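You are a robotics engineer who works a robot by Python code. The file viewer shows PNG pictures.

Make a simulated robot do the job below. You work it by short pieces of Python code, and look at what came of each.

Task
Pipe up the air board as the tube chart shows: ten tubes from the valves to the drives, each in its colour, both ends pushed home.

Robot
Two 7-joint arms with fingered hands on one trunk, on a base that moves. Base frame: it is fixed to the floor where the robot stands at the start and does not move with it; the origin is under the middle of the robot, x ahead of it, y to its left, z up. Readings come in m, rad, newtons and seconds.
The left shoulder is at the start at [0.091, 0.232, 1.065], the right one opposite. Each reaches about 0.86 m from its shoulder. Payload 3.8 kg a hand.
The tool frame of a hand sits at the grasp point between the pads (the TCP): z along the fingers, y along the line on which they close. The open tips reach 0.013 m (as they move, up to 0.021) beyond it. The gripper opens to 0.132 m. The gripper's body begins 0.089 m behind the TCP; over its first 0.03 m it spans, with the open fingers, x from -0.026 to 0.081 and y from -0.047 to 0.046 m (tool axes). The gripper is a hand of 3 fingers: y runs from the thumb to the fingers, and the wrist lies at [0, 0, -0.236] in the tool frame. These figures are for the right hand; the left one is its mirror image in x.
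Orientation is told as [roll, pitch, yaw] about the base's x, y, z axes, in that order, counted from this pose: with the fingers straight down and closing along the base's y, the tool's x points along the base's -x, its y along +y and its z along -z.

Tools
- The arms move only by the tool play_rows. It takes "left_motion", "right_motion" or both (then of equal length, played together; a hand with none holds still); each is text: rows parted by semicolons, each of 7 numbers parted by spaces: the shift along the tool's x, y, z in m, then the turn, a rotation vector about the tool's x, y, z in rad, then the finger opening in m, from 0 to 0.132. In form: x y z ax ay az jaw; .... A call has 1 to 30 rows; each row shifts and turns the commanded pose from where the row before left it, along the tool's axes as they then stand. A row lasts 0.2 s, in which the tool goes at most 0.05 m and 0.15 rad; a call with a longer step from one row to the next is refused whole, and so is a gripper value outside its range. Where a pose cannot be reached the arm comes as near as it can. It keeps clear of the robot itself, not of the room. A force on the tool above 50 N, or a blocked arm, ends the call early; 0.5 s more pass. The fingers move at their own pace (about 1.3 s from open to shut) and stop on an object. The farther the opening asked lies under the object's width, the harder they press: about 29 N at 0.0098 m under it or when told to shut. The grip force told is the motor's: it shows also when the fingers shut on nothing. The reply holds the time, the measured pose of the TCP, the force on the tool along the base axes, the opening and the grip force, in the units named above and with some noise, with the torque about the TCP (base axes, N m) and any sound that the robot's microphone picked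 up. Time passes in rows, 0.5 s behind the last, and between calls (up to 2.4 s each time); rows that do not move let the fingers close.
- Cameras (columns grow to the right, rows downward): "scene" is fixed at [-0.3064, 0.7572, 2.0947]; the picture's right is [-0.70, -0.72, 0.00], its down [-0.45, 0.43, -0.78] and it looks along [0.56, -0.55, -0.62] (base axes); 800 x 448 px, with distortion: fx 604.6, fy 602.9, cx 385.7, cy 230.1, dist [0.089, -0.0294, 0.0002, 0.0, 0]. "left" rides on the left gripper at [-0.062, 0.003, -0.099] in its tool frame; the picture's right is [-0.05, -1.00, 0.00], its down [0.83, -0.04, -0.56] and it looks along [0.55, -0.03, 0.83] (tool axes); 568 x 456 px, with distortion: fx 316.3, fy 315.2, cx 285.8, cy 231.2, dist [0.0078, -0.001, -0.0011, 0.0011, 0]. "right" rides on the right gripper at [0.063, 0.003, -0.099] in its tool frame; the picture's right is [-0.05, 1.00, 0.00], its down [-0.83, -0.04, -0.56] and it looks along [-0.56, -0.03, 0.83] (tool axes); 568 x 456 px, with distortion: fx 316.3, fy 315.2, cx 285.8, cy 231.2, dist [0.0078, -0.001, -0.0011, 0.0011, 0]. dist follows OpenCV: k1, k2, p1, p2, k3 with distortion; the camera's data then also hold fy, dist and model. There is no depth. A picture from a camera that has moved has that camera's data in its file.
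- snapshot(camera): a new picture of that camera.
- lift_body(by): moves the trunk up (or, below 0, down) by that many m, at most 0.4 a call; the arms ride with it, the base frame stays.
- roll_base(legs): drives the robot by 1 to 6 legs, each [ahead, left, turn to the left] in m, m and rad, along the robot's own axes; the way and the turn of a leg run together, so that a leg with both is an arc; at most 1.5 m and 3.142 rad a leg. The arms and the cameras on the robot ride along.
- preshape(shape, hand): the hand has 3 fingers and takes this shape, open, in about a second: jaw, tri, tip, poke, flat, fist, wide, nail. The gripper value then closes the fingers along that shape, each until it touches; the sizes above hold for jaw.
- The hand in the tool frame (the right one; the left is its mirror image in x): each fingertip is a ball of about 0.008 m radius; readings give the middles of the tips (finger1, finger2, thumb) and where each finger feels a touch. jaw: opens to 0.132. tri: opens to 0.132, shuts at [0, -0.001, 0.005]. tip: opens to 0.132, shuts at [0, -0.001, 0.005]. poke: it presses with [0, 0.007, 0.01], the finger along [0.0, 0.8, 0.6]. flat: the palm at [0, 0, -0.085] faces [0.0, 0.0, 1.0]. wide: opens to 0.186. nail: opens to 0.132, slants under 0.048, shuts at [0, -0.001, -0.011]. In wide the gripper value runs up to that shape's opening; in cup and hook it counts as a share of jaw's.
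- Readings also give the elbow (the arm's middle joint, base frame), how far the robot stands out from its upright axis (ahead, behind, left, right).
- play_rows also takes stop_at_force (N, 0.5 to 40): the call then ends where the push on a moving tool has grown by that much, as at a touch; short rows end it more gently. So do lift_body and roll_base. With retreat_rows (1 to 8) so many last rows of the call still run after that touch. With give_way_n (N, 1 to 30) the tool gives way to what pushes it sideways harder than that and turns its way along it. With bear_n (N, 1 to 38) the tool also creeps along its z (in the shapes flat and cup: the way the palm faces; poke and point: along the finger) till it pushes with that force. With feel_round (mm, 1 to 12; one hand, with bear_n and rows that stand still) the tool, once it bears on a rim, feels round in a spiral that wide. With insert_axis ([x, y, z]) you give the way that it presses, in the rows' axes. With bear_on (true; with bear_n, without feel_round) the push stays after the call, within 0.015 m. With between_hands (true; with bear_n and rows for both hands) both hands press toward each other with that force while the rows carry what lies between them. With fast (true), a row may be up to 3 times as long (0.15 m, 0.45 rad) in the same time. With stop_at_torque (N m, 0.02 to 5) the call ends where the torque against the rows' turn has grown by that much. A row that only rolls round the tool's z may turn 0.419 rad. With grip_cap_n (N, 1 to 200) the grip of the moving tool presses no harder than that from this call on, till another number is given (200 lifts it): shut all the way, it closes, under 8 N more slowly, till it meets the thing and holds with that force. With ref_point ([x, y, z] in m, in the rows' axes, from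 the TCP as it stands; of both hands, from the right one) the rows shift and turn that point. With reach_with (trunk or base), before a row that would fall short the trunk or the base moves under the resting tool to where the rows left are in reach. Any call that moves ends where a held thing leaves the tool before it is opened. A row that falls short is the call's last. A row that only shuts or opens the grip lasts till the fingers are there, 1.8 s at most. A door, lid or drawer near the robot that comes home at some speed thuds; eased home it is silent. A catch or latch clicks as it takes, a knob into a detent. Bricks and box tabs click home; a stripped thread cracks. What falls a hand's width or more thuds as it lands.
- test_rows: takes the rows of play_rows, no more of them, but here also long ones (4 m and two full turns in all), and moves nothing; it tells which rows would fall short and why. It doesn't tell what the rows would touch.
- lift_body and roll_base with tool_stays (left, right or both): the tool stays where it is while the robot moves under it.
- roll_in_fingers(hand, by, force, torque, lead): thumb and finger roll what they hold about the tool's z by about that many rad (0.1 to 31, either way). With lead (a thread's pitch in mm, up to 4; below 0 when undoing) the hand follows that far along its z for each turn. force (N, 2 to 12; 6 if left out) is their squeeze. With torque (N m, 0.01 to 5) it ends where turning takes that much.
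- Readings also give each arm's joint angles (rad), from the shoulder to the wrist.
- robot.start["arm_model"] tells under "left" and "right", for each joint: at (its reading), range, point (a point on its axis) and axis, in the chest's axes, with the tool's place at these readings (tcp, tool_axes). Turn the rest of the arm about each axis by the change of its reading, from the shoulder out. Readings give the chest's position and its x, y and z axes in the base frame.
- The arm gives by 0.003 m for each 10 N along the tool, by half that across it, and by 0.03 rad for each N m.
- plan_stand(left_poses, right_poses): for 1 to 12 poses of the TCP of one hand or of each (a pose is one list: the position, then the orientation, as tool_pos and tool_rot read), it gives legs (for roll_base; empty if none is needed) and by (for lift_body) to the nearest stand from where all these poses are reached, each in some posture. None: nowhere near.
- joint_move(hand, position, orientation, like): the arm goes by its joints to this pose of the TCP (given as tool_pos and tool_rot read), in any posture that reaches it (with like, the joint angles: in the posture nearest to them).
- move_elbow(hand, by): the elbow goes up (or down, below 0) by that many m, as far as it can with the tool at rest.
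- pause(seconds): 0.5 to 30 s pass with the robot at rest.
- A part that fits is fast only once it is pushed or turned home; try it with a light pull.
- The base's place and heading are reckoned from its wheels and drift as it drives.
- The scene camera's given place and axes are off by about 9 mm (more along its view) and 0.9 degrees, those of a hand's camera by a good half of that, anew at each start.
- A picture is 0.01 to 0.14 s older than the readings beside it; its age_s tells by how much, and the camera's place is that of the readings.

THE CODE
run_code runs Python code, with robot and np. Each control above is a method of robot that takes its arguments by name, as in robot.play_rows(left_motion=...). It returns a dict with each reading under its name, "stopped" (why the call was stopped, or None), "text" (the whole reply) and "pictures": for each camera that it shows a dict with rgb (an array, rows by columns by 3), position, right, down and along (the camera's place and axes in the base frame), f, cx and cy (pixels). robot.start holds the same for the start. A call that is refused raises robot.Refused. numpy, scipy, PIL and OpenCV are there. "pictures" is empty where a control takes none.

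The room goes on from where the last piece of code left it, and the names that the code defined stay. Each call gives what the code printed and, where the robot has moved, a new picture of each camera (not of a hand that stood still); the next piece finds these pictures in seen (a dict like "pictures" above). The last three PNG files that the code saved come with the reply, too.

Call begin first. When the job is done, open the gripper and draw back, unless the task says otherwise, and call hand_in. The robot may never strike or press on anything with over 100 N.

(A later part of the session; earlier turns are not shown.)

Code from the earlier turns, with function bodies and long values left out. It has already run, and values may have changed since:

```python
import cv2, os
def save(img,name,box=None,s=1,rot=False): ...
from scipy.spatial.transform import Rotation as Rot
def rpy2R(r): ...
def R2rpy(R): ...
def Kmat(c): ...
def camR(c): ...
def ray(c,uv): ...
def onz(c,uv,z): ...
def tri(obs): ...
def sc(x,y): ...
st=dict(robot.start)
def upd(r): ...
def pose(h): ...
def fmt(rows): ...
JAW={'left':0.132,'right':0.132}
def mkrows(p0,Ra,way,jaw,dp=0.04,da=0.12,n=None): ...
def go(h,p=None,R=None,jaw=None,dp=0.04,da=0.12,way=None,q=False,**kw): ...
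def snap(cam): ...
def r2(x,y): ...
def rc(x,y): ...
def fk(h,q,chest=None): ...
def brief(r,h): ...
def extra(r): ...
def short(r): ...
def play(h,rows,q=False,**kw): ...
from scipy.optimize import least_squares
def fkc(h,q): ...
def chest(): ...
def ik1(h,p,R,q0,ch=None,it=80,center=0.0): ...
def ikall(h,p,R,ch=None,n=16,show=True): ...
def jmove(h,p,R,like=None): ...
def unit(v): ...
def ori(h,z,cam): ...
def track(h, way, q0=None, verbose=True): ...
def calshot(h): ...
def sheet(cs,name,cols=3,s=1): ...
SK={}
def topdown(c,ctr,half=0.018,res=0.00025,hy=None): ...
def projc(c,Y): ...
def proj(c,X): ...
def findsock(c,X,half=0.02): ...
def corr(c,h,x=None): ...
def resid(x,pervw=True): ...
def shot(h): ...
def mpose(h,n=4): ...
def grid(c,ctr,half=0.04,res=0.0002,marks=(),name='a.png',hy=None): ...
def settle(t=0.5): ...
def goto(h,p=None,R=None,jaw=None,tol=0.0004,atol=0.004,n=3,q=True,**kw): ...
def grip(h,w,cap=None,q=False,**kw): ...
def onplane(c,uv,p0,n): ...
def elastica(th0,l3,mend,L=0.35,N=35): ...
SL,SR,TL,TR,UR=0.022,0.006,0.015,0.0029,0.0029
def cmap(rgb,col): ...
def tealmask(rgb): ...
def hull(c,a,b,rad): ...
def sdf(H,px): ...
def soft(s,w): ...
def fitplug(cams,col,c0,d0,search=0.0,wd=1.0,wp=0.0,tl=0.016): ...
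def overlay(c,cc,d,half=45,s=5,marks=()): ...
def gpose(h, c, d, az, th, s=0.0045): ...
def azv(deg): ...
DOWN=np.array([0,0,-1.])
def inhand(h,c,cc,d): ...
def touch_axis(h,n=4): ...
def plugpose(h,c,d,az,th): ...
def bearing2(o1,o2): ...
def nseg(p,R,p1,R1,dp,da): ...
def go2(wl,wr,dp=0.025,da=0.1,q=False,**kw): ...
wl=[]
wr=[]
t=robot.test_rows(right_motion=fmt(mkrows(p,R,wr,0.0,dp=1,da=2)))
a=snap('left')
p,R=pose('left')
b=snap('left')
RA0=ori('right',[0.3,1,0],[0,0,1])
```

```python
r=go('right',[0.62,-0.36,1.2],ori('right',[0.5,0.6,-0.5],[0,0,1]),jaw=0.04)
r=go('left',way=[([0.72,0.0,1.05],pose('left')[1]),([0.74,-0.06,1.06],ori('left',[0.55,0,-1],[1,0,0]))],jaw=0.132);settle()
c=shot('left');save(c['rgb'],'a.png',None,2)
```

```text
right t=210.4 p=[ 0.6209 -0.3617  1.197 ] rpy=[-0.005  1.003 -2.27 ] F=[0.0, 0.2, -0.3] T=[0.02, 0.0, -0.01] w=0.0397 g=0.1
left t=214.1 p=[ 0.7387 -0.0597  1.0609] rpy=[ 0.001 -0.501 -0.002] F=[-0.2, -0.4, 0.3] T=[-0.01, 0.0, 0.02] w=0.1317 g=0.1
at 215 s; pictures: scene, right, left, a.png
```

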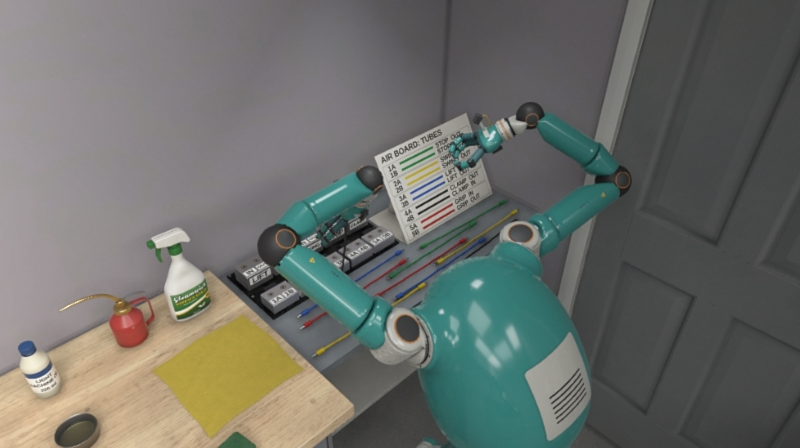

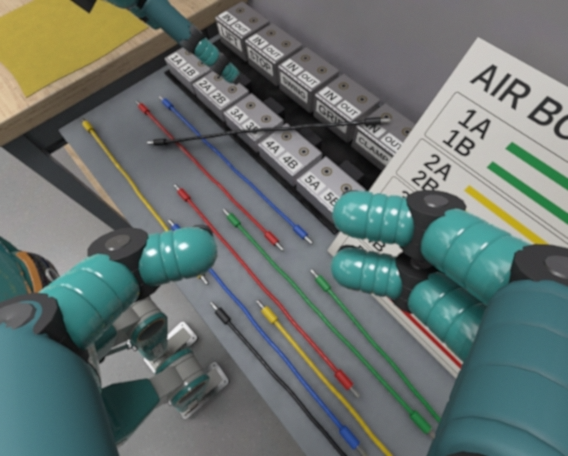

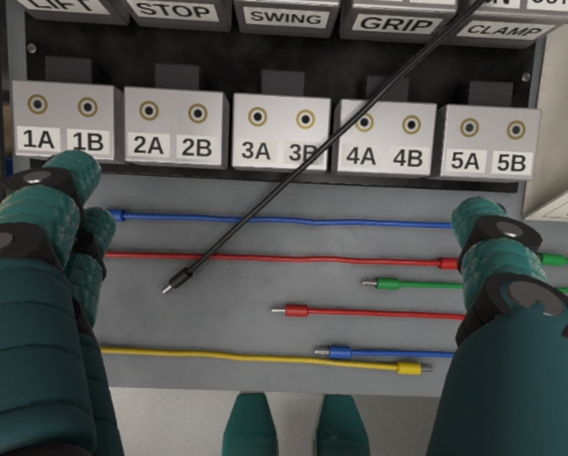

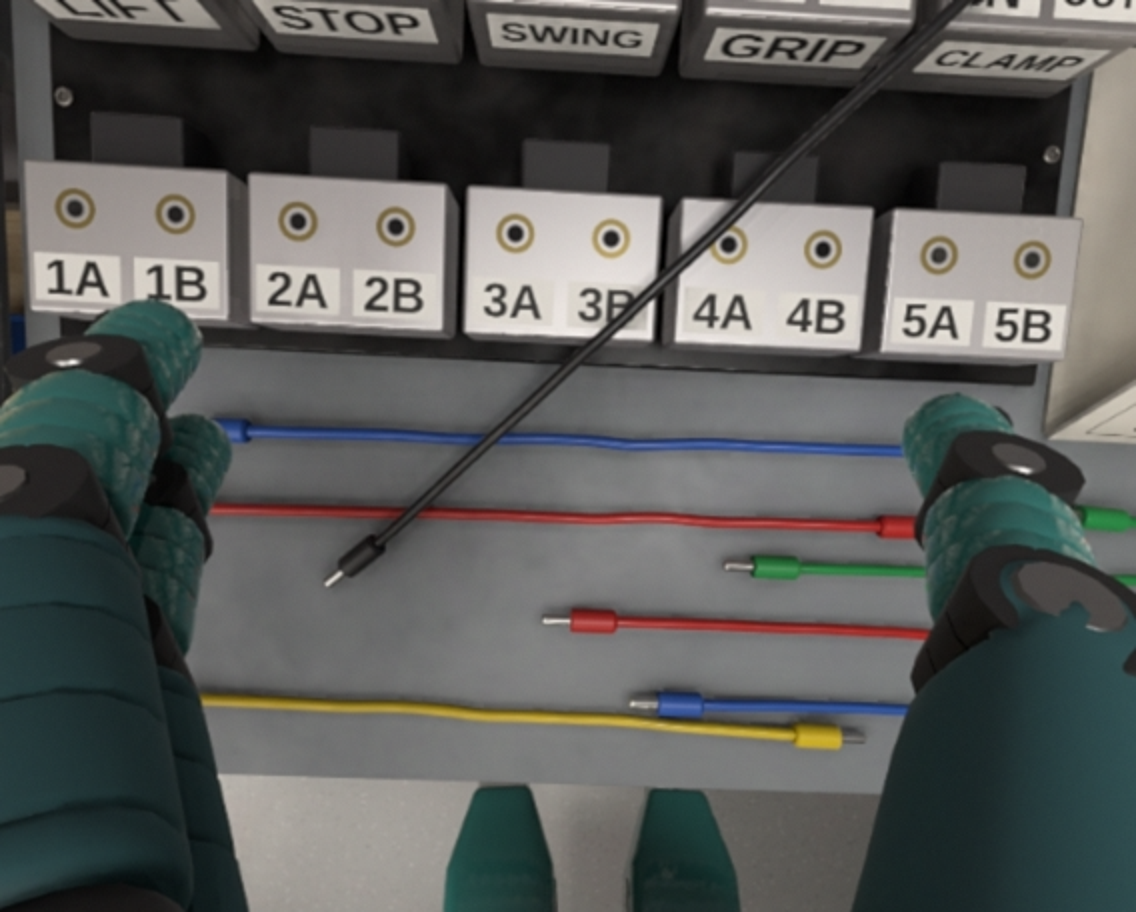

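```python
c1=c
c0=onz(c1,(180,278),0.858);d0=unit(onz(c1,(164,292),0.854)-onz(c1,(190,270),0.86));print(c0,d0)
LP=([0.64,0.26,1.10],ori('left',[0.5,-0.2,-1],[1,0.5,0]))
r=go('left',way=[([0.70,0.15,1.10],ori('left',[0.55,0,-1],[1,0,0])),LP])
Rp=ori('right',[0,0,-1],d0)
way=[([0.64,-0.15,1.08],ori('right',[0.2,0.3,-1],[0,1,0])),(c0+[0,0,0.06],Rp)]
track('right',way);r=go('right',way=way,jaw=0.04);settle();print(st['right_joint angles'],st['right_elbow'])
c2=shot('right');cc,d,e=fitplug([c1,c2],'black',c0,d0);print(cc,d,e)
save(np.hstack([overlay(c,cc,d) for c in (c1,c2)]),'a.png')
```

```text
[0.6594 0.0405 0.858 ] [-0.67    0.7261 -0.1547]
left t=217.3 p=[0.6393 0.2579 1.0987] rpy=[-0.403 -0.299  0.587] F=[-0.3, 0.0, 0.4] T=[0.02, 0.0, 0.0] w=0.1317 g=0.1
track right min margin 0.30 err 0.0000 [ 2.34  0.34 -1.31  1.46  1.81 -1.6   0.91] [ 0.66 -0.26  1.14]
right t=220.7 p=[0.6551 0.0398 0.9206] rpy=[-0.001 -0.008 -0.826] F=[0.6, -0.1, 0.1] T=[0.03, 0.01, 0.0] w=0.0393 g=0.0
[2.271, 0.312, -1.206, 1.477, 1.728, -1.689, 0.948] [0.6614, -0.2581, 1.1192]
[0.6523 0.0508 0.9023] [-0.5463  0.6155 -0.5681] 0.382620943067578
at 221 s; pictures: scene, right, left, a.png
```

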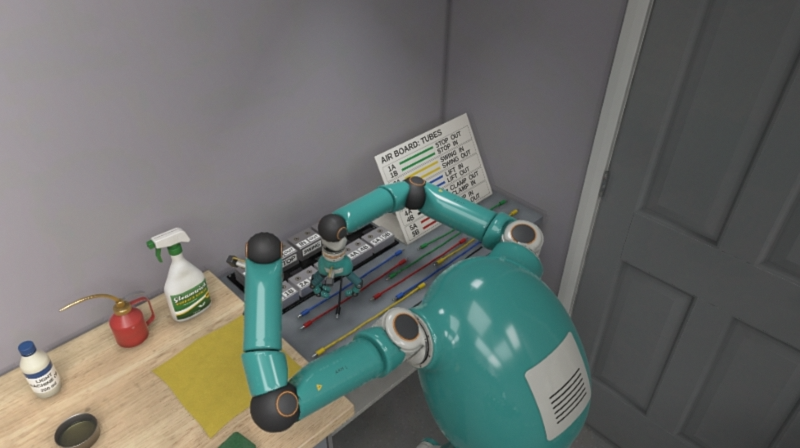

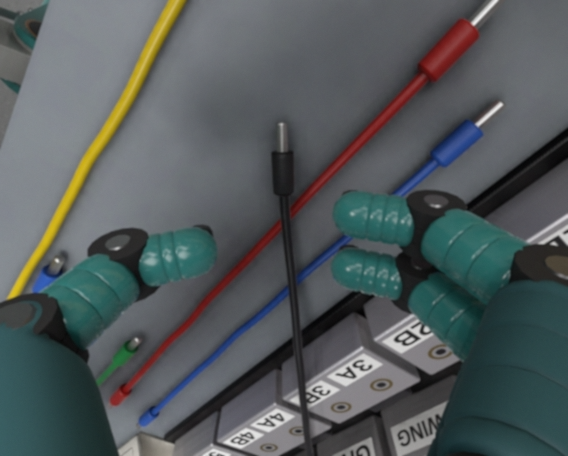

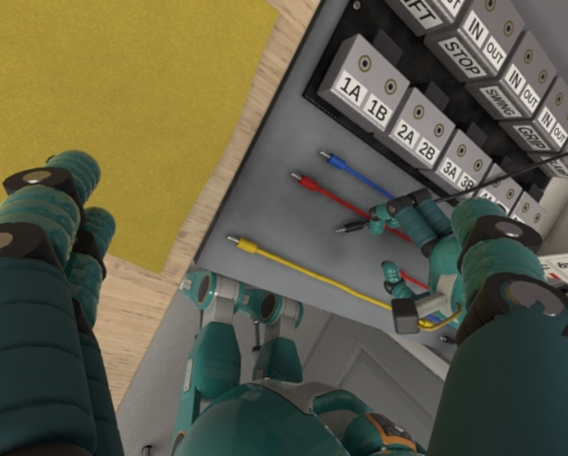

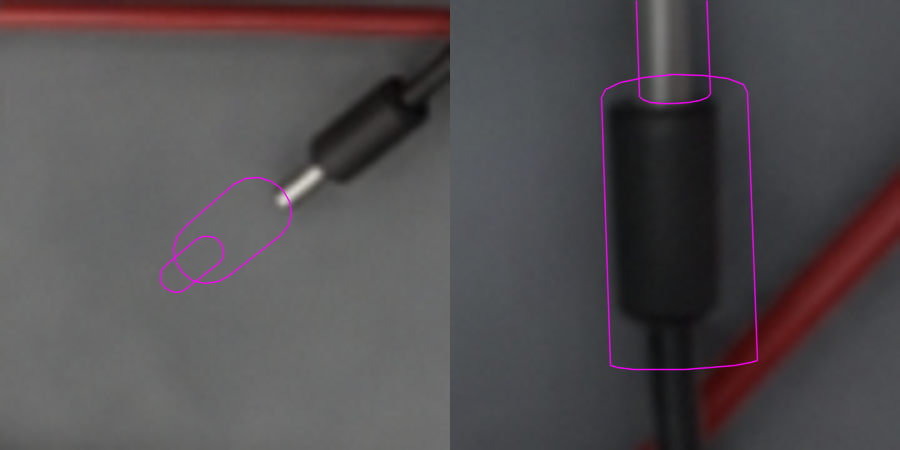

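```python
def cmap(rgb,col,uv=None):
    im=np.asarray(rgb).astype(np.float32);R_,G,B=im[...,0],im[...,1],im[...,2];V=im.max(-1)+8
    if col=='red': m=(R_-np.maximum(G,B))/V
    elif col=='green': m=np.minimum(G-B,G-R_)/V
    elif col=='blue': m=np.minimum(B-G,B-R_)/V
    elif col=='yellow': m=(np.minimum(R_,G)-B)/V
    else:
        u,v=np.clip(uv,[30,30],[537,425]).astype(int);w=V[v-30:v+30,u-30:u+30]
        lo,hi=np.percentile(w,6),min(np.percentile(w,75),125)
        return np.clip((hi-0.15*(hi-lo)-V)/(0.7*(hi-lo)),0,1)
    return np.clip(m/dict(red=.55,green=.33,blue=.42,yellow=.55)[col],0,1)
def fitplug(cams,col,c0,d0,wd=1.0,wp=0.0,tl=0.016,zfix=None,stages=((9,2.0),(5,0.6),(4,0.6))):
    c0=np.array(c0,float);d0=unit(d0);cp=c0.copy();dp_=d0.copy()
    maps=[cmap(c['rgb'],col,proj(c,c0)[0]) for c in cams];occ=[tealmask(c['rgb']) for c in cams]
    for mg,w in stages:
        e1=unit(np.cross(d0,[0.3,0.8,0.5]));e2=np.cross(d0,e1);dat=[]
        for c,m,o in zip(cams,maps,occ):
            H=hull(c,c0+d0*(SL/2),c0-d0*(SL/2+tl*0.7),SR)
            lo=np.maximum(H.min(0)-mg-1,0).astype(int);hi=np.minimum(H.max(0)+mg+1,[567,455]).astype(int)
            if (hi<=lo).any(): continue
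            U,V=np.meshgrid(np.arange(lo[0],hi[0]+1),np.arange(lo[1],hi[1]+1));px=np.c_[U.ravel(),V.ravel()]
            k=(sdf(H,px)<mg)&~o[px[:,1],px[:,0]]
            k&=(sdf(hull(c,c0+d0*SL/2,c0+d0*(SL/2+TL),TR),px)>1.0)
            px=px[k];mm=cv2.GaussianBlur(m,(0,0),1.5*w) if w>1 else m
            dat.append((c,px.astype(float),mm[px[:,1],px[:,0]]))
        def f(x):
            cc=c0+x[:3]*1e-3;d=unit(d0+e1*x[3]*0.05+e2*x[4]*0.05);out=[]
            for c,px,val in dat:
                s=np.minimum(sdf(hull(c,cc+d*SL/2,cc-d*SL/2,SR+0.0002),px),sdf(hull(c,cc-d*SL/2,cc-d*(SL/2+tl*1.6),UR+0.0001),px))
                out.append(soft(s,w)-val)
            out.append((d-dp_)*wd*5);out.append((cc-cp)*(wp*1000+20))
            if zfix is not None: out+=[np.full(30,(cc[2]-zfix)*1000),np.full(30,(d[2]-dp_[2])*20)]
            return np.concatenate(out)
        so=least_squares(lambda x:f(x-10),np.full(5,10.),diff_step=2e-3,loss='soft_l1',f_scale=0.4,max_nfev=20);x=so.x-10
        c0=c0+x[:3]*1e-3;d0=unit(d0+e1*x[3]*0.05+e2*x[4]*0.05)
    return c0,d0,float(np.sqrt((so.fun**2).mean()))
cc,d,e=fitplug([c1,c2],'black',c0,d0);print(cc,d,e)
save(np.hstack([overlay(c,cc,d) for c in (c1,c2)]),'a.png')
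```

```text
[0.6614 0.0385 0.8648] [-0.6488  0.7472 -0.1439] 0.24460544160509287
at 221 s; pictures: a.png
```

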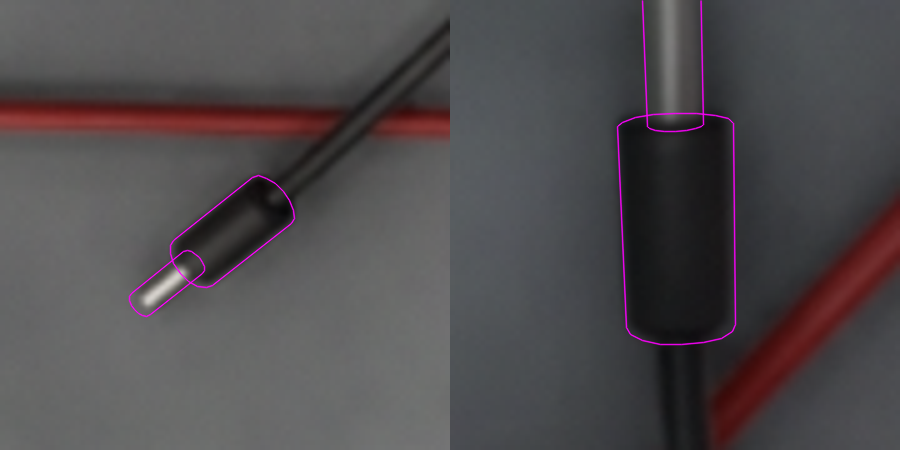

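```python
NP=np.array([0,-0.001,-0.0115])
def npose(h,c,d,camtip=True,up=(0,0,1)):
    d=unit(d);u=np.array(up,float);z=-unit(u-d*(u@d));R=ori(h,z,d if camtip else -d);return np.array(c)-R@NP,R
pg,Rg=npose('right',cc,d)
r=goto('right',pg+[0,0,0.022],Rg,jaw=0.024,q=False)
c3=shot('right');cc,d,e=fitplug([c1,c2,c3],'black',cc,d);print(cc,d,e)
pg,Rg=npose('right',cc-[0,0,0.0005],d)
r=goto('right',pg,Rg,dp=0.005,q=False)
c4=shot('right')
save(np.hstack([overlay(c,cc,d,60,4) for c in (c3,c4)]),'a.png')
```

```text
right t=224.6 p=[0.6631 0.0383 0.8752] rpy=[ 0.001 -0.138 -0.859] F=[0.2, 0.3, 0.1] T=[0.01, 0.02, 0.02] w=0.0244 g=0.1
    left_mean force : [-0.38, 0.08, -0.05]
    right_mean force : [0.09, -0.28, 0.13]
[0.6613 0.0383 0.8615] [-0.6503  0.739  -0.1762] 0.21804638428750792
right t=229.3 p=[0.6632 0.0388 0.8513] rpy=[ 0.    -0.18  -0.851] F=[2.3, 0.5, 6.4] T=[0.08, -0.08, -0.04] w=0.0233 g=0.1
    left_mean force : [-0.39, 0.12, -0.1]
    right_mean force : [2.46, -0.05, 6.13]
at 230 s; pictures: scene, right, a.png
```

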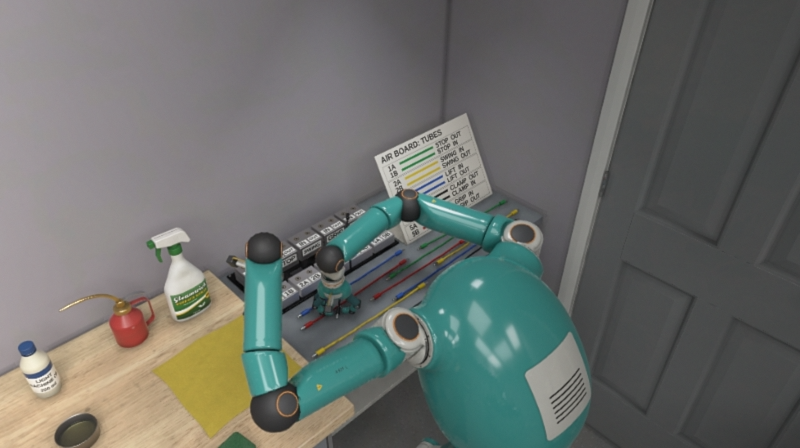

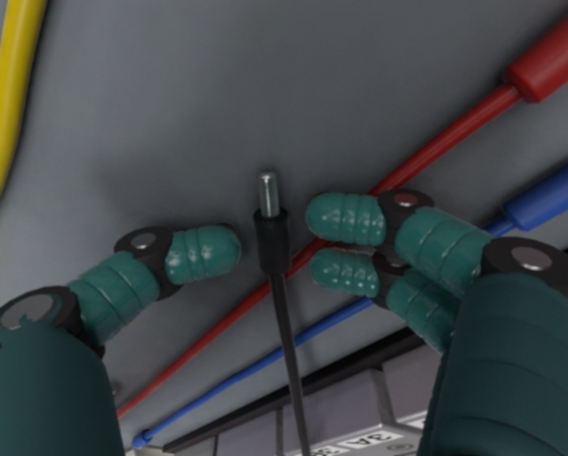

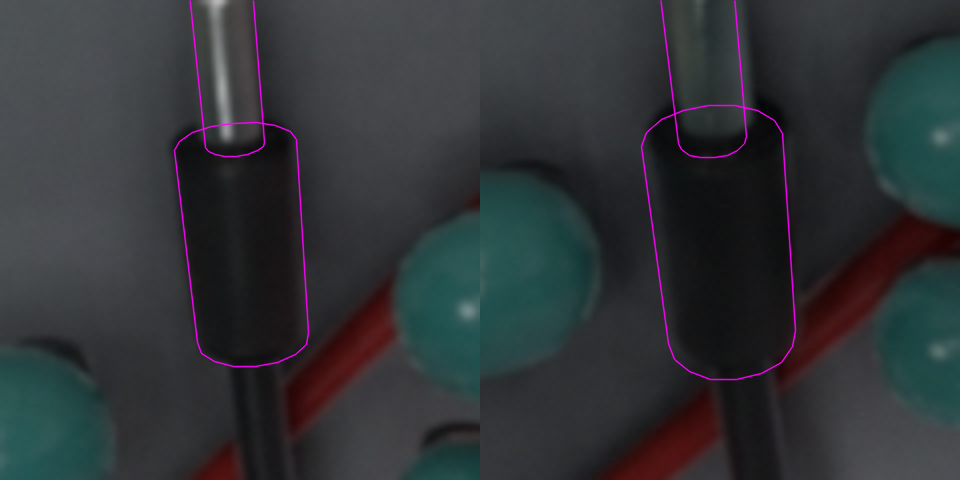

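```python
r=play('right',[[0,0,-0.0012,0,0,0,0.024],[0,0,0,0,0,0,0.024]])
r=grip('right',0.0,cap=5)
a=snap('right')
r=play('right',[[0,0,-0.008,0,0,0,0.0]]*3);print(r['right_fingertips'])
b=snap('right');sheet([a,b],'a.png',2)
```

```text
right t=230.8 p=[0.6627 0.0384 0.8508] rpy=[-0.002 -0.18  -0.851] F=[1.5, -0.5, 5.0] T=[0.04, -0.07, 0.01] w=0.0243 g=0.1
right t=232.3 p=[0.6614 0.0362 0.851 ] rpy=[-0.002 -0.179 -0.85 ] F=[1.1, 0.6, 3.7] T=[0.08, -0.02, -0.01] w=0.0074 g=5.4
    left_mean force : [-0.12, -0.14, -0.05]
    right_mean force : [1.55, 0.98, 4.87]
    right_touch : [[0.0104, 0.0048, -0.009], [-0.0127, 0.0052, -0.0093], [-0.0002, -0.0073, -0.0087]]
    tips [[0.0123, 0.0102, -0.0102], [-0.0124, 0.0114, -0.0114], [-0.0001, -0.0127, -0.0128]]
right t=233.6 p=[0.6581 0.0406 0.8726] rpy=[-0.006 -0.178 -0.849] F=[-0.1, -0.4, -0.1] T=[0.02, -0.02, -0.04] w=0.0076 g=5.3
    right_touch : [[0.01, 0.0049, -0.0086], [-0.0112, 0.0053, -0.0084], [0.0011, -0.0077, -0.0092]]
[[0.0123, 0.0102, -0.0102], [-0.0124, 0.0114, -0.0114], [-0.0001, -0.0127, -0.0128]]
at 234 s; pictures: scene, right, a.png
```

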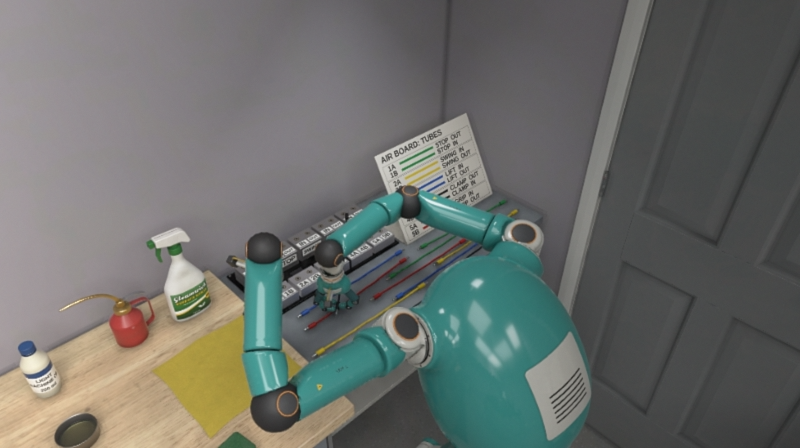

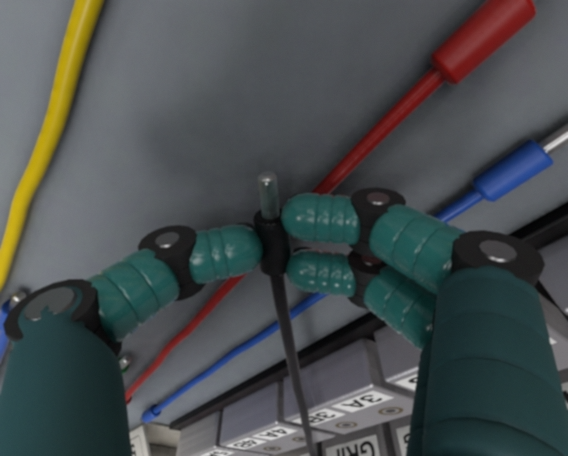

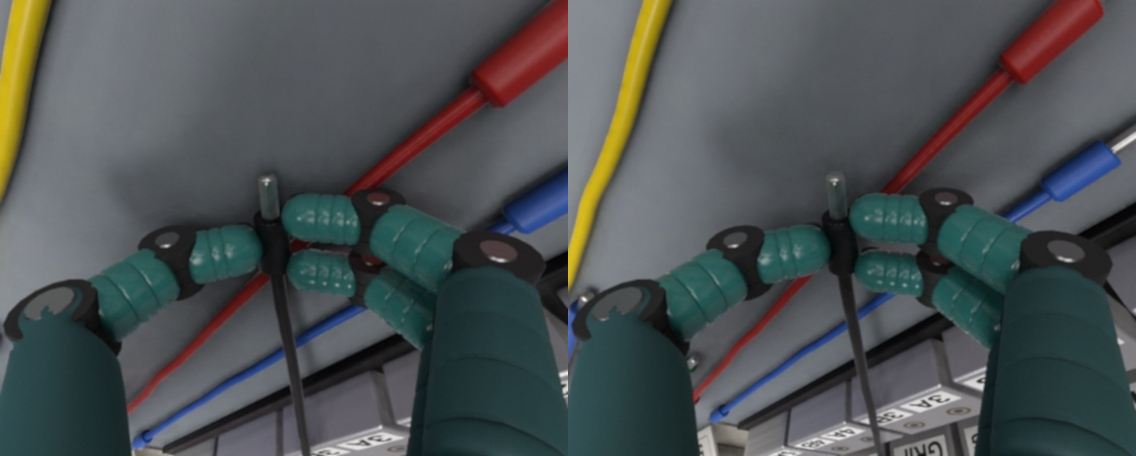

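```python
Rg2=ori('right',[0,0,-1],[-0.6,0.8,0])
r=go('right',[0.634,0.068,0.872],Rg2,dp=0.01,q=True);settle()
r=go('right',[0.634,0.068,0.853],Rg2,dp=0.005,q=True);settle()
r=play('right',[[0,0,0,0,0,0,0.0]]*6,bear_n=4)
a=snap('right')
r=grip('right',0.016,bear_n=4)
c=shot('right');sheet([a,c],'a.png',2)
```

```text
right t=239.3 p=[0.6338 0.0693 0.848 ] rpy=[ 0.001  0.003 -0.93 ] F=[-0.6, -0.3, 4.2] T=[0.02, 0.01, 0.01] w=0.0081 g=5.1
    left_mean force : [-0.05, -0.1, 0.2]
    right_mean force : [0.05, -0.14, 1.81]
    right_touch : [[0.0105, 0.0044, -0.0089], [-0.0114, 0.0051, -0.0092], [-0.0001, -0.0062, -0.0102]]
right t=240.7 p=[0.6336 0.0684 0.8463] rpy=[ 0.001  0.001 -0.93 ] F=[-1.4, -0.2, 2.6] T=[0.01, -0.04, 0.0] w=0.0167 g=0.1
    left_mean force : [-0.29, 0.15, -0.03]
    right_mean force : [0.08, -0.13, 1.83]
    right_touch : [[0.0127, 0.0157, -0.0026], [-0.0121, 0.0169, -0.0026], [-0.0007, -0.0169, -0.0024]]
    tips [[0.0128, 0.0165, -0.0106], [-0.0121, 0.0168, -0.0112], [0.0004, -0.0179, -0.0119]]
at 241 s; pictures: scene, right, a.png
```

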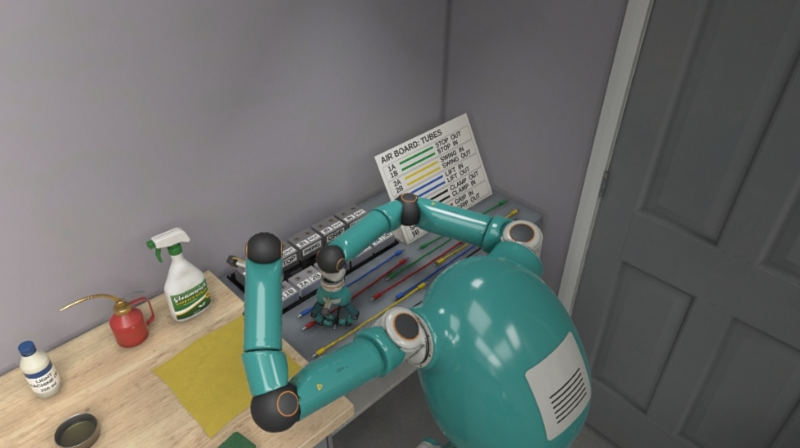

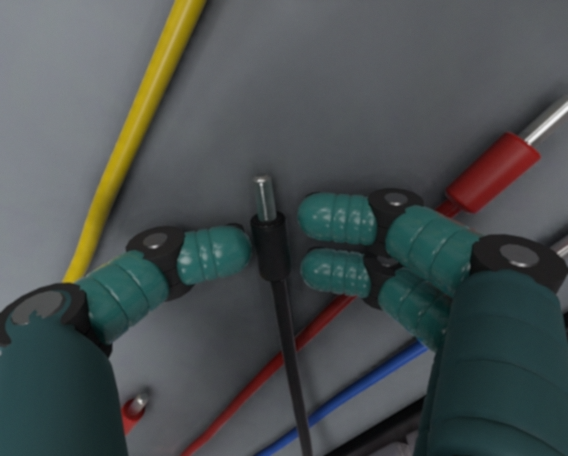

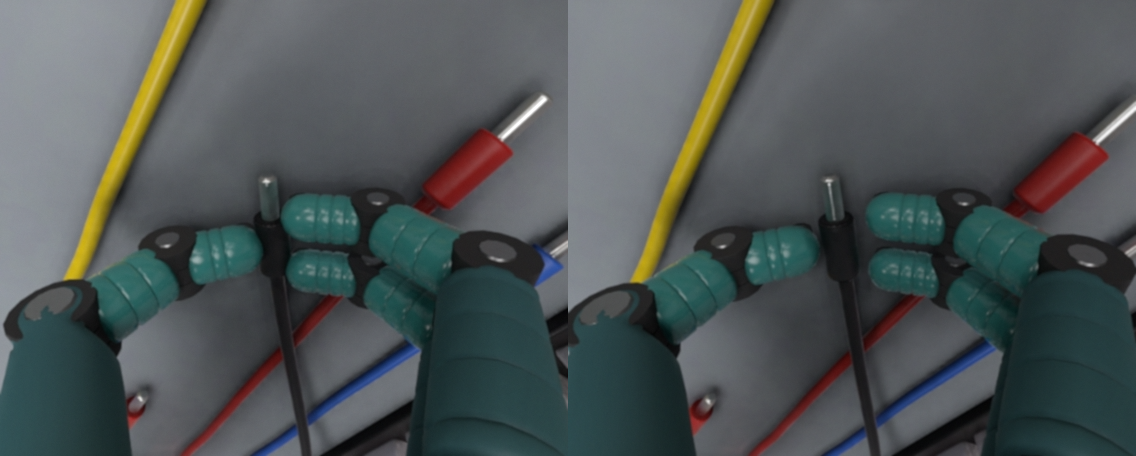

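```python
r=play('right',[[0,0,0,0,0,0,0.0]]*2,bear_n=4,grip_cap_n=5);print(r['right_fingertips'])
r=play('right',[[0,0,-0.008,0,0,0,0.0]]*2)
r=grip('right',0.0,cap=10)
```

```text
right t=242.0 p=[0.6334 0.0685 0.8463] rpy=[ 0.003  0.    -0.928] F=[0.6, 0.3, 1.8] T=[0.03, -0.06, 0.02] w=0.0099 g=5.0
    left_mean force : [0.46, -0.06, 0.18]
    right_mean force : [0.66, 0.92, 3.35]
    right_touch : [[0.011, 0.0067, -0.0083], [-0.0115, 0.0068, -0.0117], [-0.0009, -0.0059, -0.0117]]
[[0.0119, 0.0119, -0.0112], [-0.0125, 0.0127, -0.0113], [0.0002, -0.013, -0.0123]]
right t=242.9 p=[0.6342 0.0683 0.8608] rpy=[ 0.     0.003 -0.928] F=[-0.8, 0.1, -0.1] T=[0.0, -0.03, -0.01] w=0.0094 g=4.7
    right_touch : [[0.0112, 0.0052, -0.0095], [-0.0113, 0.0076, -0.0111], [-0.0003, -0.0059, -0.0113]]
right t=243.5 p=[0.6347 0.0677 0.8622] rpy=[ 0.     0.003 -0.928] F=[0.0, 0.2, -0.4] T=[0.01, 0.0, -0.01] w=0.0079 g=10.0
    left_mean force : [0.16, 0.03, -0.11]
    right_mean force : [0.19, -0.49, -0.12]
    right_touch : [[0.0106, 0.0046, -0.0096], [-0.0111, 0.0065, -0.0114], [0.0, -0.0054, -0.0109]]
    tips [[0.0118, 0.011, -0.011], [-0.0125, 0.0127, -0.0113], [0.0002, -0.013, -0.0123]]
at 244 s; pictures: scene, right
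```

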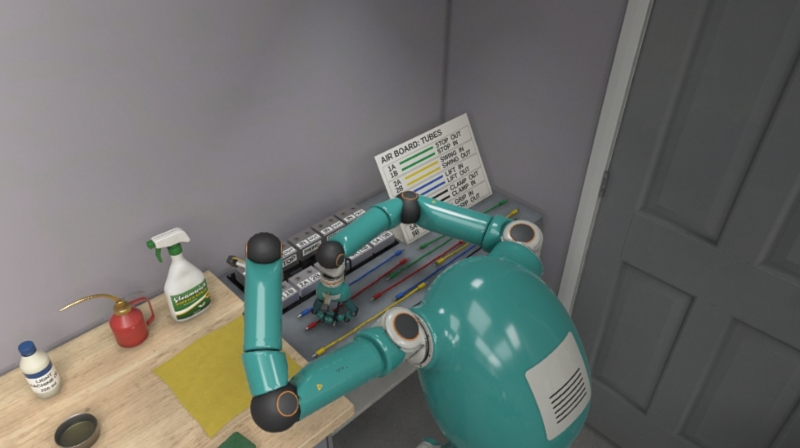

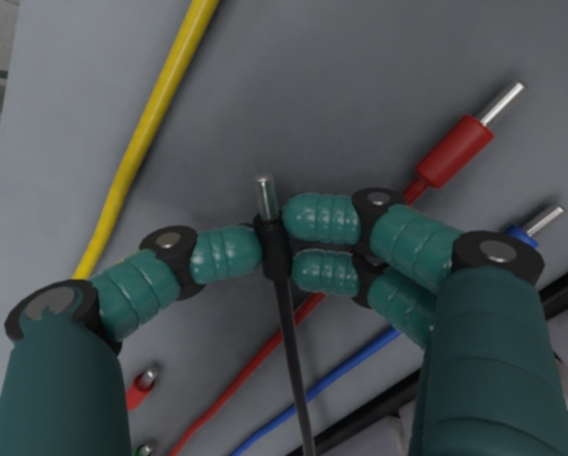

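```python
def apose(h,c,d,zp,camtip=True):
    d=unit(d);zp=np.array(zp,float);z=unit(zp-d*(zp@d));R=ori(h,z,d if camtip else -d);return np.array(c,float)-R@NP,R
def eldir(hd,deg): hd=unit(hd);return hd*np.cos(np.radians(deg))+np.array([0,0,1.])*np.sin(np.radians(deg))
hd=[-0.65,0.75,0]
way=[apose('right',(0.655,0.045,0.95),eldir(hd,15),(0,0.1,-1)),apose('right',(0.69,0.0,1.06),eldir(hd,42),(0.2,0.5,-1)),apose('right',(0.76,-0.06,1.19),eldir(hd,70),(0.4,0.9,-0.5)),apose('right',(0.84,-0.13,1.29),eldir(hd,90),(0.6,0.8,0)),apose('right',(0.84,-0.13,1.34),eldir(hd,90),(0.6,0.8,0))]
track('right',way)
r=go('right',way=way[:3],dp=0.02,da=0.1);a=snap('scene')
if not r['stopped'] and not short(r): r=go('right',way=way[3:],dp=0.02,da=0.1)
print(r['right_joint angles'],r['right_elbow'])
save(np.hstack([a['rgb'][100:330,250:500],snap('scene')['rgb'][100:330,250:500]]),'a.png',None,3)
```

```text
track right min margin 0.44 err 0.0000 [ 2.01  1.   -0.44  1.71  1.32 -0.92  1.94] [ 0.64 -0.49  1.11]
right t=248.1 p=[ 0.7634 -0.0478  1.189 ] rpy=[ 0.995  1.219 -0.868] F=[-0.2, 0.3, 0.7] T=[0.01, -0.01, 0.0] w=0.0078 g=10.2
    right_touch : [[0.0111, 0.0044, -0.0099], [-0.0105, 0.0064, -0.0112], [0.0001, -0.0061, -0.0095]]
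right t=251.1 p=[ 0.8471 -0.1222  1.3399] rpy=[ 2.148  1.568 -0.071] F=[0.7, 0.3, -0.7] T=[0.01, 0.01, -0.01] w=0.0078 g=10.0
    right_touch : [[0.0104, 0.0046, -0.009], [-0.0105, 0.0065, -0.0116], [0.0003, -0.0062, -0.01]]
[2.016, 0.99, -0.428, 1.714, 1.307, -0.937, 1.946] [0.6404, -0.4934, 1.113]
at 252 s; pictures: scene, right, a.png
```

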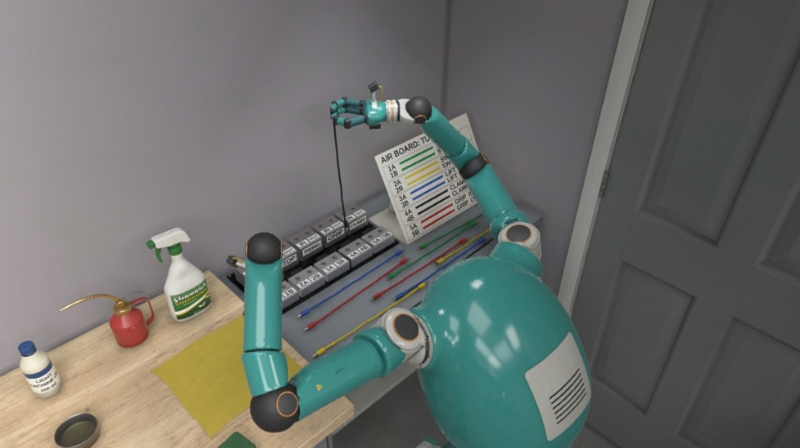

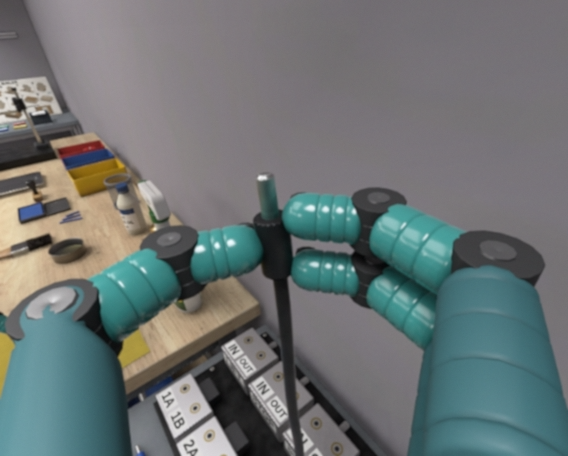

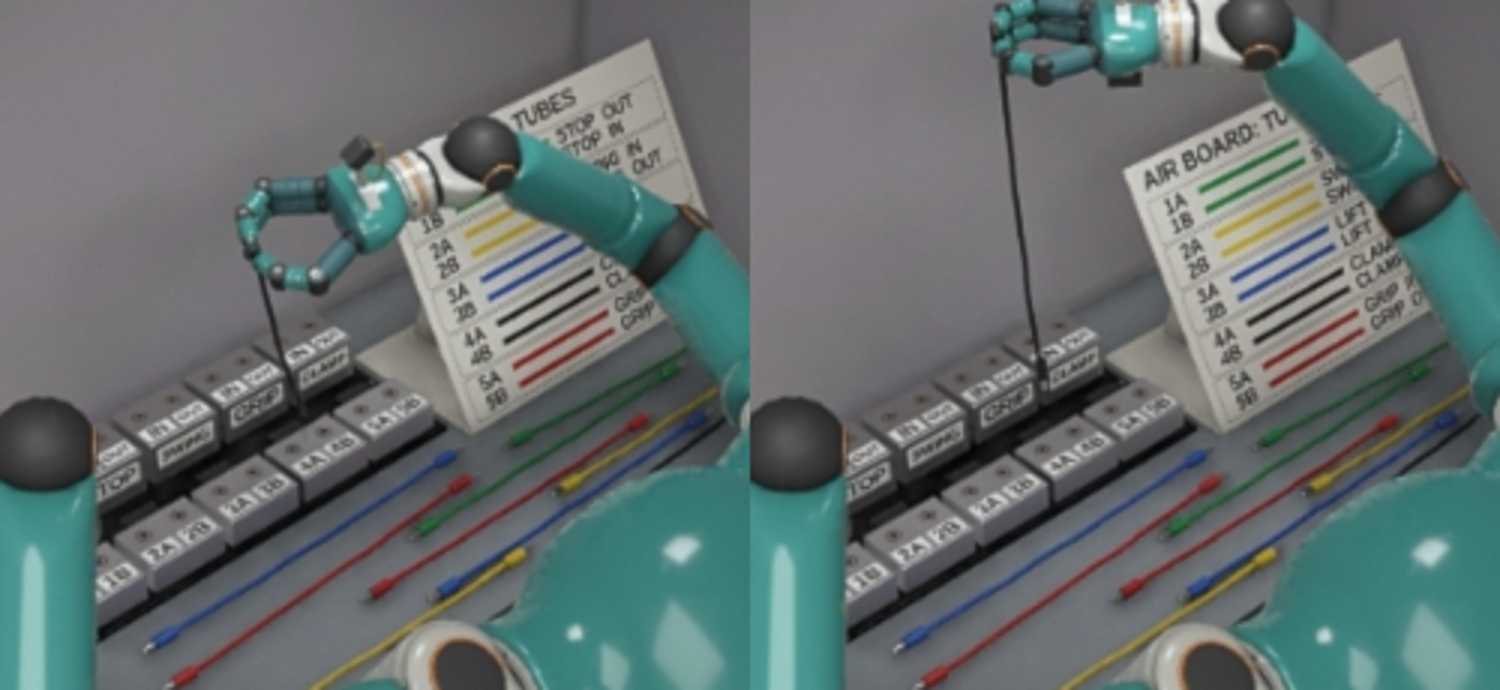

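```python
r=upd(robot.roll_base(legs=[[0.022,-0.055,0],[0,0,-0.26]],tool_stays='right'));brief(r,'right');print(r['robot x, y, heading'],r['left_tool_pos'],r['chest position'],r['right_elbow'],r['stands out'])
SK0={n:v.copy() for n,v in SK.items()}
def board_fit(cams,apply=True,dmax=0.33,half=0.026,verbose=True):
    # planar shift and turn of the whole board from the ring detections
    A=[];B=[]
    for c in cams:
        for n,X in SK.items():
            if np.linalg.norm(c['position']-X)>dmax: continue
            f=findsock(c,X,half)
            if f and f[1]>0.72: A.append(SK0[n][:2]);B.append(f[2][:2])
    A=np.array(A);B=np.array(B);k=np.ones(len(A),bool)
    for it in range(3):
        a,b=A[k].mean(0),B[k].mean(0);H=(A[k]-a).T@(B[k]-b);th=np.arctan2(H[0,1]-H[1,0],H[0,0]+H[1,1]);M=np.array([[np.cos(th),-np.sin(th)],[np.sin(th),np.cos(th)]])
        e=np.linalg.norm((A-a)@M.T+b-B,axis=1);k=e<max(0.0012,2.5*np.median(e))
    old=SK['3A'].copy()
    if apply:
        for n in SK: SK[n]=np.r_[M@(SK0[n][:2]-a)+b,SK0[n][2]]
    if verbose: print('board: n',k.sum(),'/',len(A),'turn %.4f'%th,'shift of 3A',(np.r_[M@(SK0['3A'][:2]-a)+b]-old[:2]),'rms %.4f'%np.sqrt((e[k]**2).mean()))
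    return M,a,b
Rv=ori('left',[0.35,-0.3,-1],[0.3,1,0])
track('left',[([0.88,-0.02,1.03],Rv)]);r=go('left',[0.88,-0.02,1.03],Rv,jaw=0.07);settle()
c=shot('left');board_fit([c])
```

```text
right t=256.6 p=[ 0.8465 -0.12    1.3383] rpy=[3.047 1.567 0.829] F=[-0.5, -0.2, -1.0] T=[0.01, 0.0, 0.0] w=0.0078 g=10.1
    right_touch : [[0.0108, 0.005, -0.0103], [-0.0112, 0.0066, -0.0125], [0.0002, -0.0058, -0.0099]]
[0.2824, -0.1684, -0.243] [0.7448, 0.0951, 1.0994] [0.3256, -0.1787, 1.0524] [0.617, -0.5042, 1.1331] [0.581, 0.28, 0.621, 0.317]
track left min margin 0.40 err 0.0000 [ 2.08  1.64 -1.1   1.85 -1.34  1.45  0.68] [0.63 0.27 1.15]
left t=259.2 p=[ 0.8802 -0.0198  1.0297] rpy=[-0.404  0.158  1.218] F=[-0.2, -0.2, 0.2] T=[-0.02, -0.02, 0.01] w=0.0694 g=0.1
    right_touch : [[0.011, 0.0053, -0.0101], [-0.011, 0.007, -0.0113], [-0.0001, -0.0058, -0.0102]]
board: n 7 / 7 turn 0.0000 shift of 3A [0.0004 0.0012] rms 0.0002
at 260 s; pictures: scene, right, left
```

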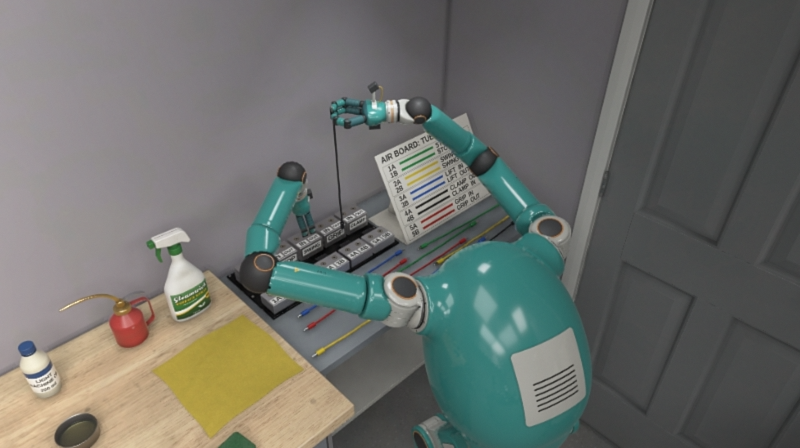

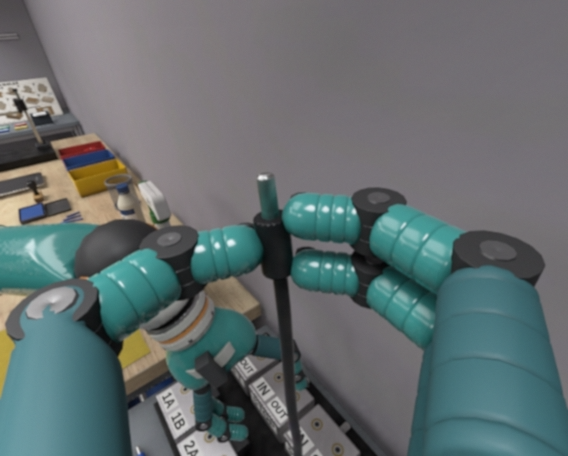

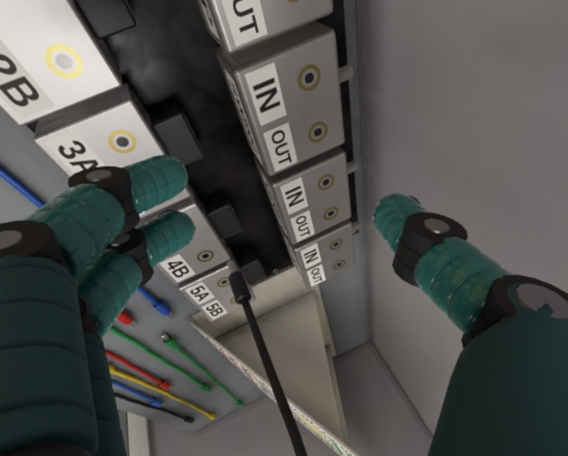

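```python
def anchor(c,names_,half=0.018):
    # shift the camera so that the rings found fall on the socket map
    ds=[]
    for n in names_:
        f=findsock(c,SK[n],half)
        if f and f[1]>0.7: ds.append(f[2]-SK[n])
    c=dict(c)
    if ds: c['position']=c['position']-np.median(ds,0)
    c['anch']=(len(ds),np.round(np.array(ds)[:,:2]*1000,1).tolist() if ds else None);return c
def near(n,k=3): return sorted(SK,key=lambda m:np.linalg.norm(SK[m]-SK[n]))[:k]
UP=-DOWN
tgt='CLAMP_OUT'
pA,RA=apose('right',SK[tgt]+[0,0,0.026+0.366+0.012],UP,(0.8,0.6,0))
track('right',[(pA,RA)]);r=go('right',pA,RA,dp=0.02,da=0.06);print(r['right_elbow'])
c0=SK[tgt]+[0,0,0.038];cams=[]
for a in (150,92):
    pg,Rg=gpose('left',c0,DOWN,azv(a),np.radians(33));pv=pg+azv(a)*0.05+[0,0,0.015]
    track('left',[(pv,Rg)]);r=go('left',pv,Rg,jaw=0.06,q=True);settle();cams.append(anchor(shot('left'),near(tgt)));print(cams[-1]['anch'])
save(np.hstack([overlay(c,c0,DOWN,70,4,[SK[tgt]]) for c in cams]),'a.png')
```

```text
track right min margin 0.82 err 0.0000 [ 2.06  0.67 -0.51  1.36  1.14 -0.83  1.78] [ 0.61 -0.54  1.1 ]
right t=262.1 p=[ 0.9539 -0.2606  1.3167] rpy=[-2.633  1.566  1.148] F=[-0.3, -0.6, -0.7] T=[-0.01, 0.05, 0.0] w=0.0074 g=10.0
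    right_touch : [[0.0106, 0.0047, -0.0103], [-0.0113, 0.0059, -0.011], [0.0003, -0.0066, -0.0099]]
[0.6075, -0.553, 1.1159]
track left min margin 0.45 err 0.0000 [ 2.17  1.08 -1.29  1.8  -1.78  1.32  2.55] [0.73 0.12 1.14]
(3, [[-1.1, 2.1], [-0.9, 1.6], [-0.8, 1.3]])
track left min margin 0.61 err 0.0000 [ 2.05  1.07 -1.2   1.22 -1.13  1.31  0.91] [0.74 0.12 1.11]
(2, [[-0.7, 1.1], [-0.6, 1.0]])
at 269 s; pictures: scene, right, left, a.png
```

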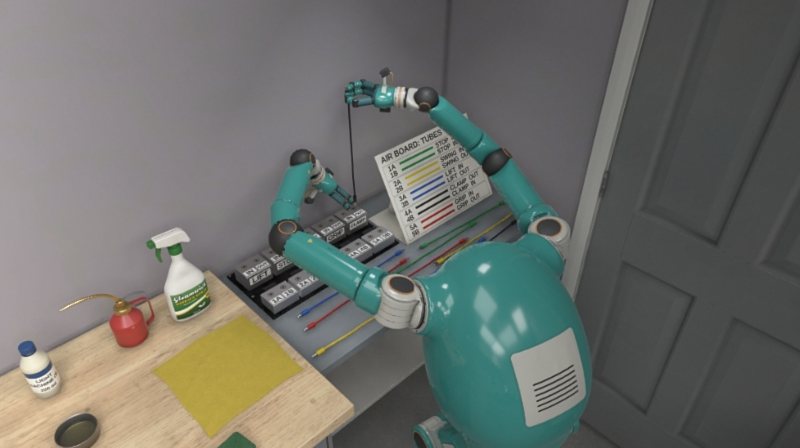

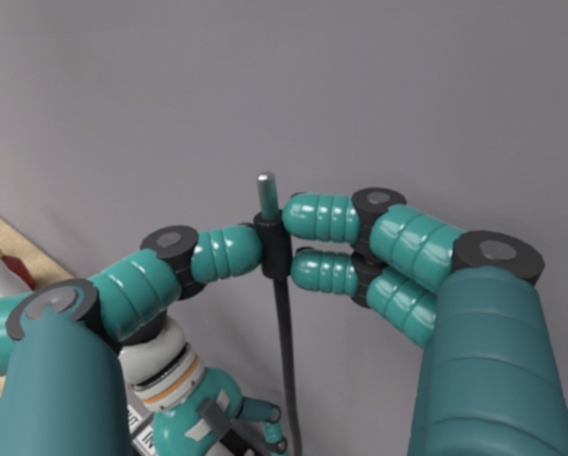

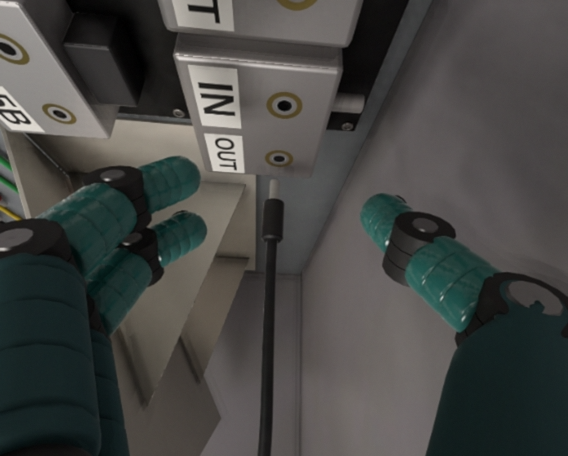

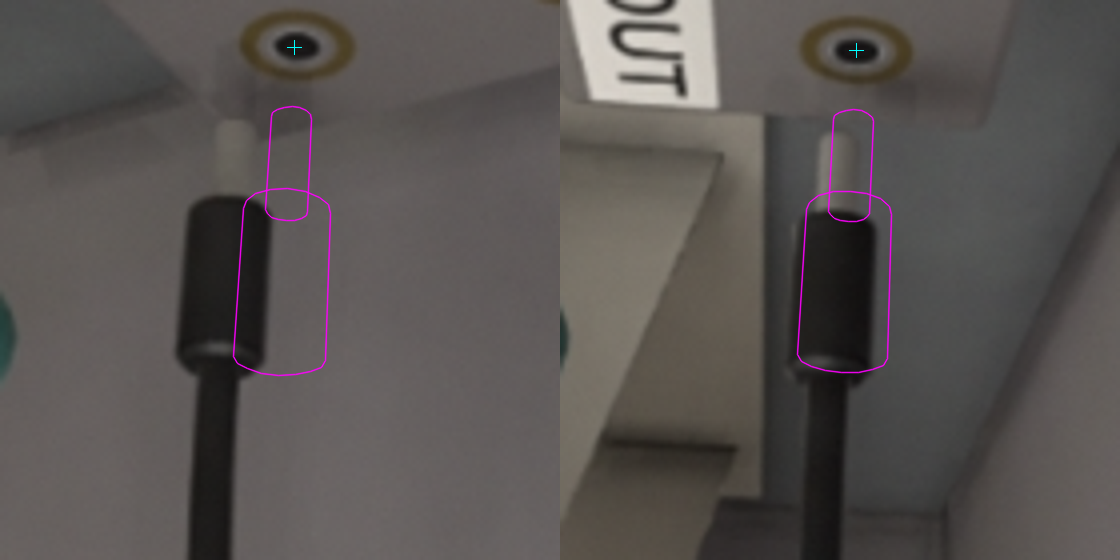

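```python
ST3=((16,4.0),(9,2.0),(5,0.6),(4,0.6))
cc,d,e=fitplug(cams,'black',c0+[0,-0.006,0],DOWN,stages=ST3);tip=cc+d*0.026;print(cc,d,e,'tip-socket',(tip-SK[tgt])*1000)
ims=[overlay(c,cc,d,55,4,[SK[tgt]]) for c in cams]
settle();pA,RA=pose('right');dl=SK[tgt]+[0,0,0.003]-tip
r=goto('right',pA+dl,RA,dp=0.004,q=False);settle(1)
c=anchor(shot('left'),near(tgt));ims.append(overlay(c,cc+dl,d,55,4,[SK[tgt]]));save(np.hstack(ims),'a.png')
```

```text
[ 0.9455 -0.2745  0.9487] [ 0.0061 -0.0058 -1.    ] 0.199469644912819 tip-socket [-1.3633 -8.4236 11.5148]
right t=273.3 p=[ 0.9553 -0.2522  1.3101] rpy=[-2.691  1.567  1.093] F=[1.3, -0.5, 0.8] T=[0.0, 0.05, 0.03] w=0.0079 g=10.2
    left_mean force : [-0.16, 0.18, 0.42]
    right_mean force : [0.12, -0.11, -0.45]
    right_touch : [[0.011, 0.0056, -0.01], [-0.0111, 0.0068, -0.0112], [-0.0002, -0.0063, -0.0098]]
at 274 s; pictures: scene, right, a.png
```

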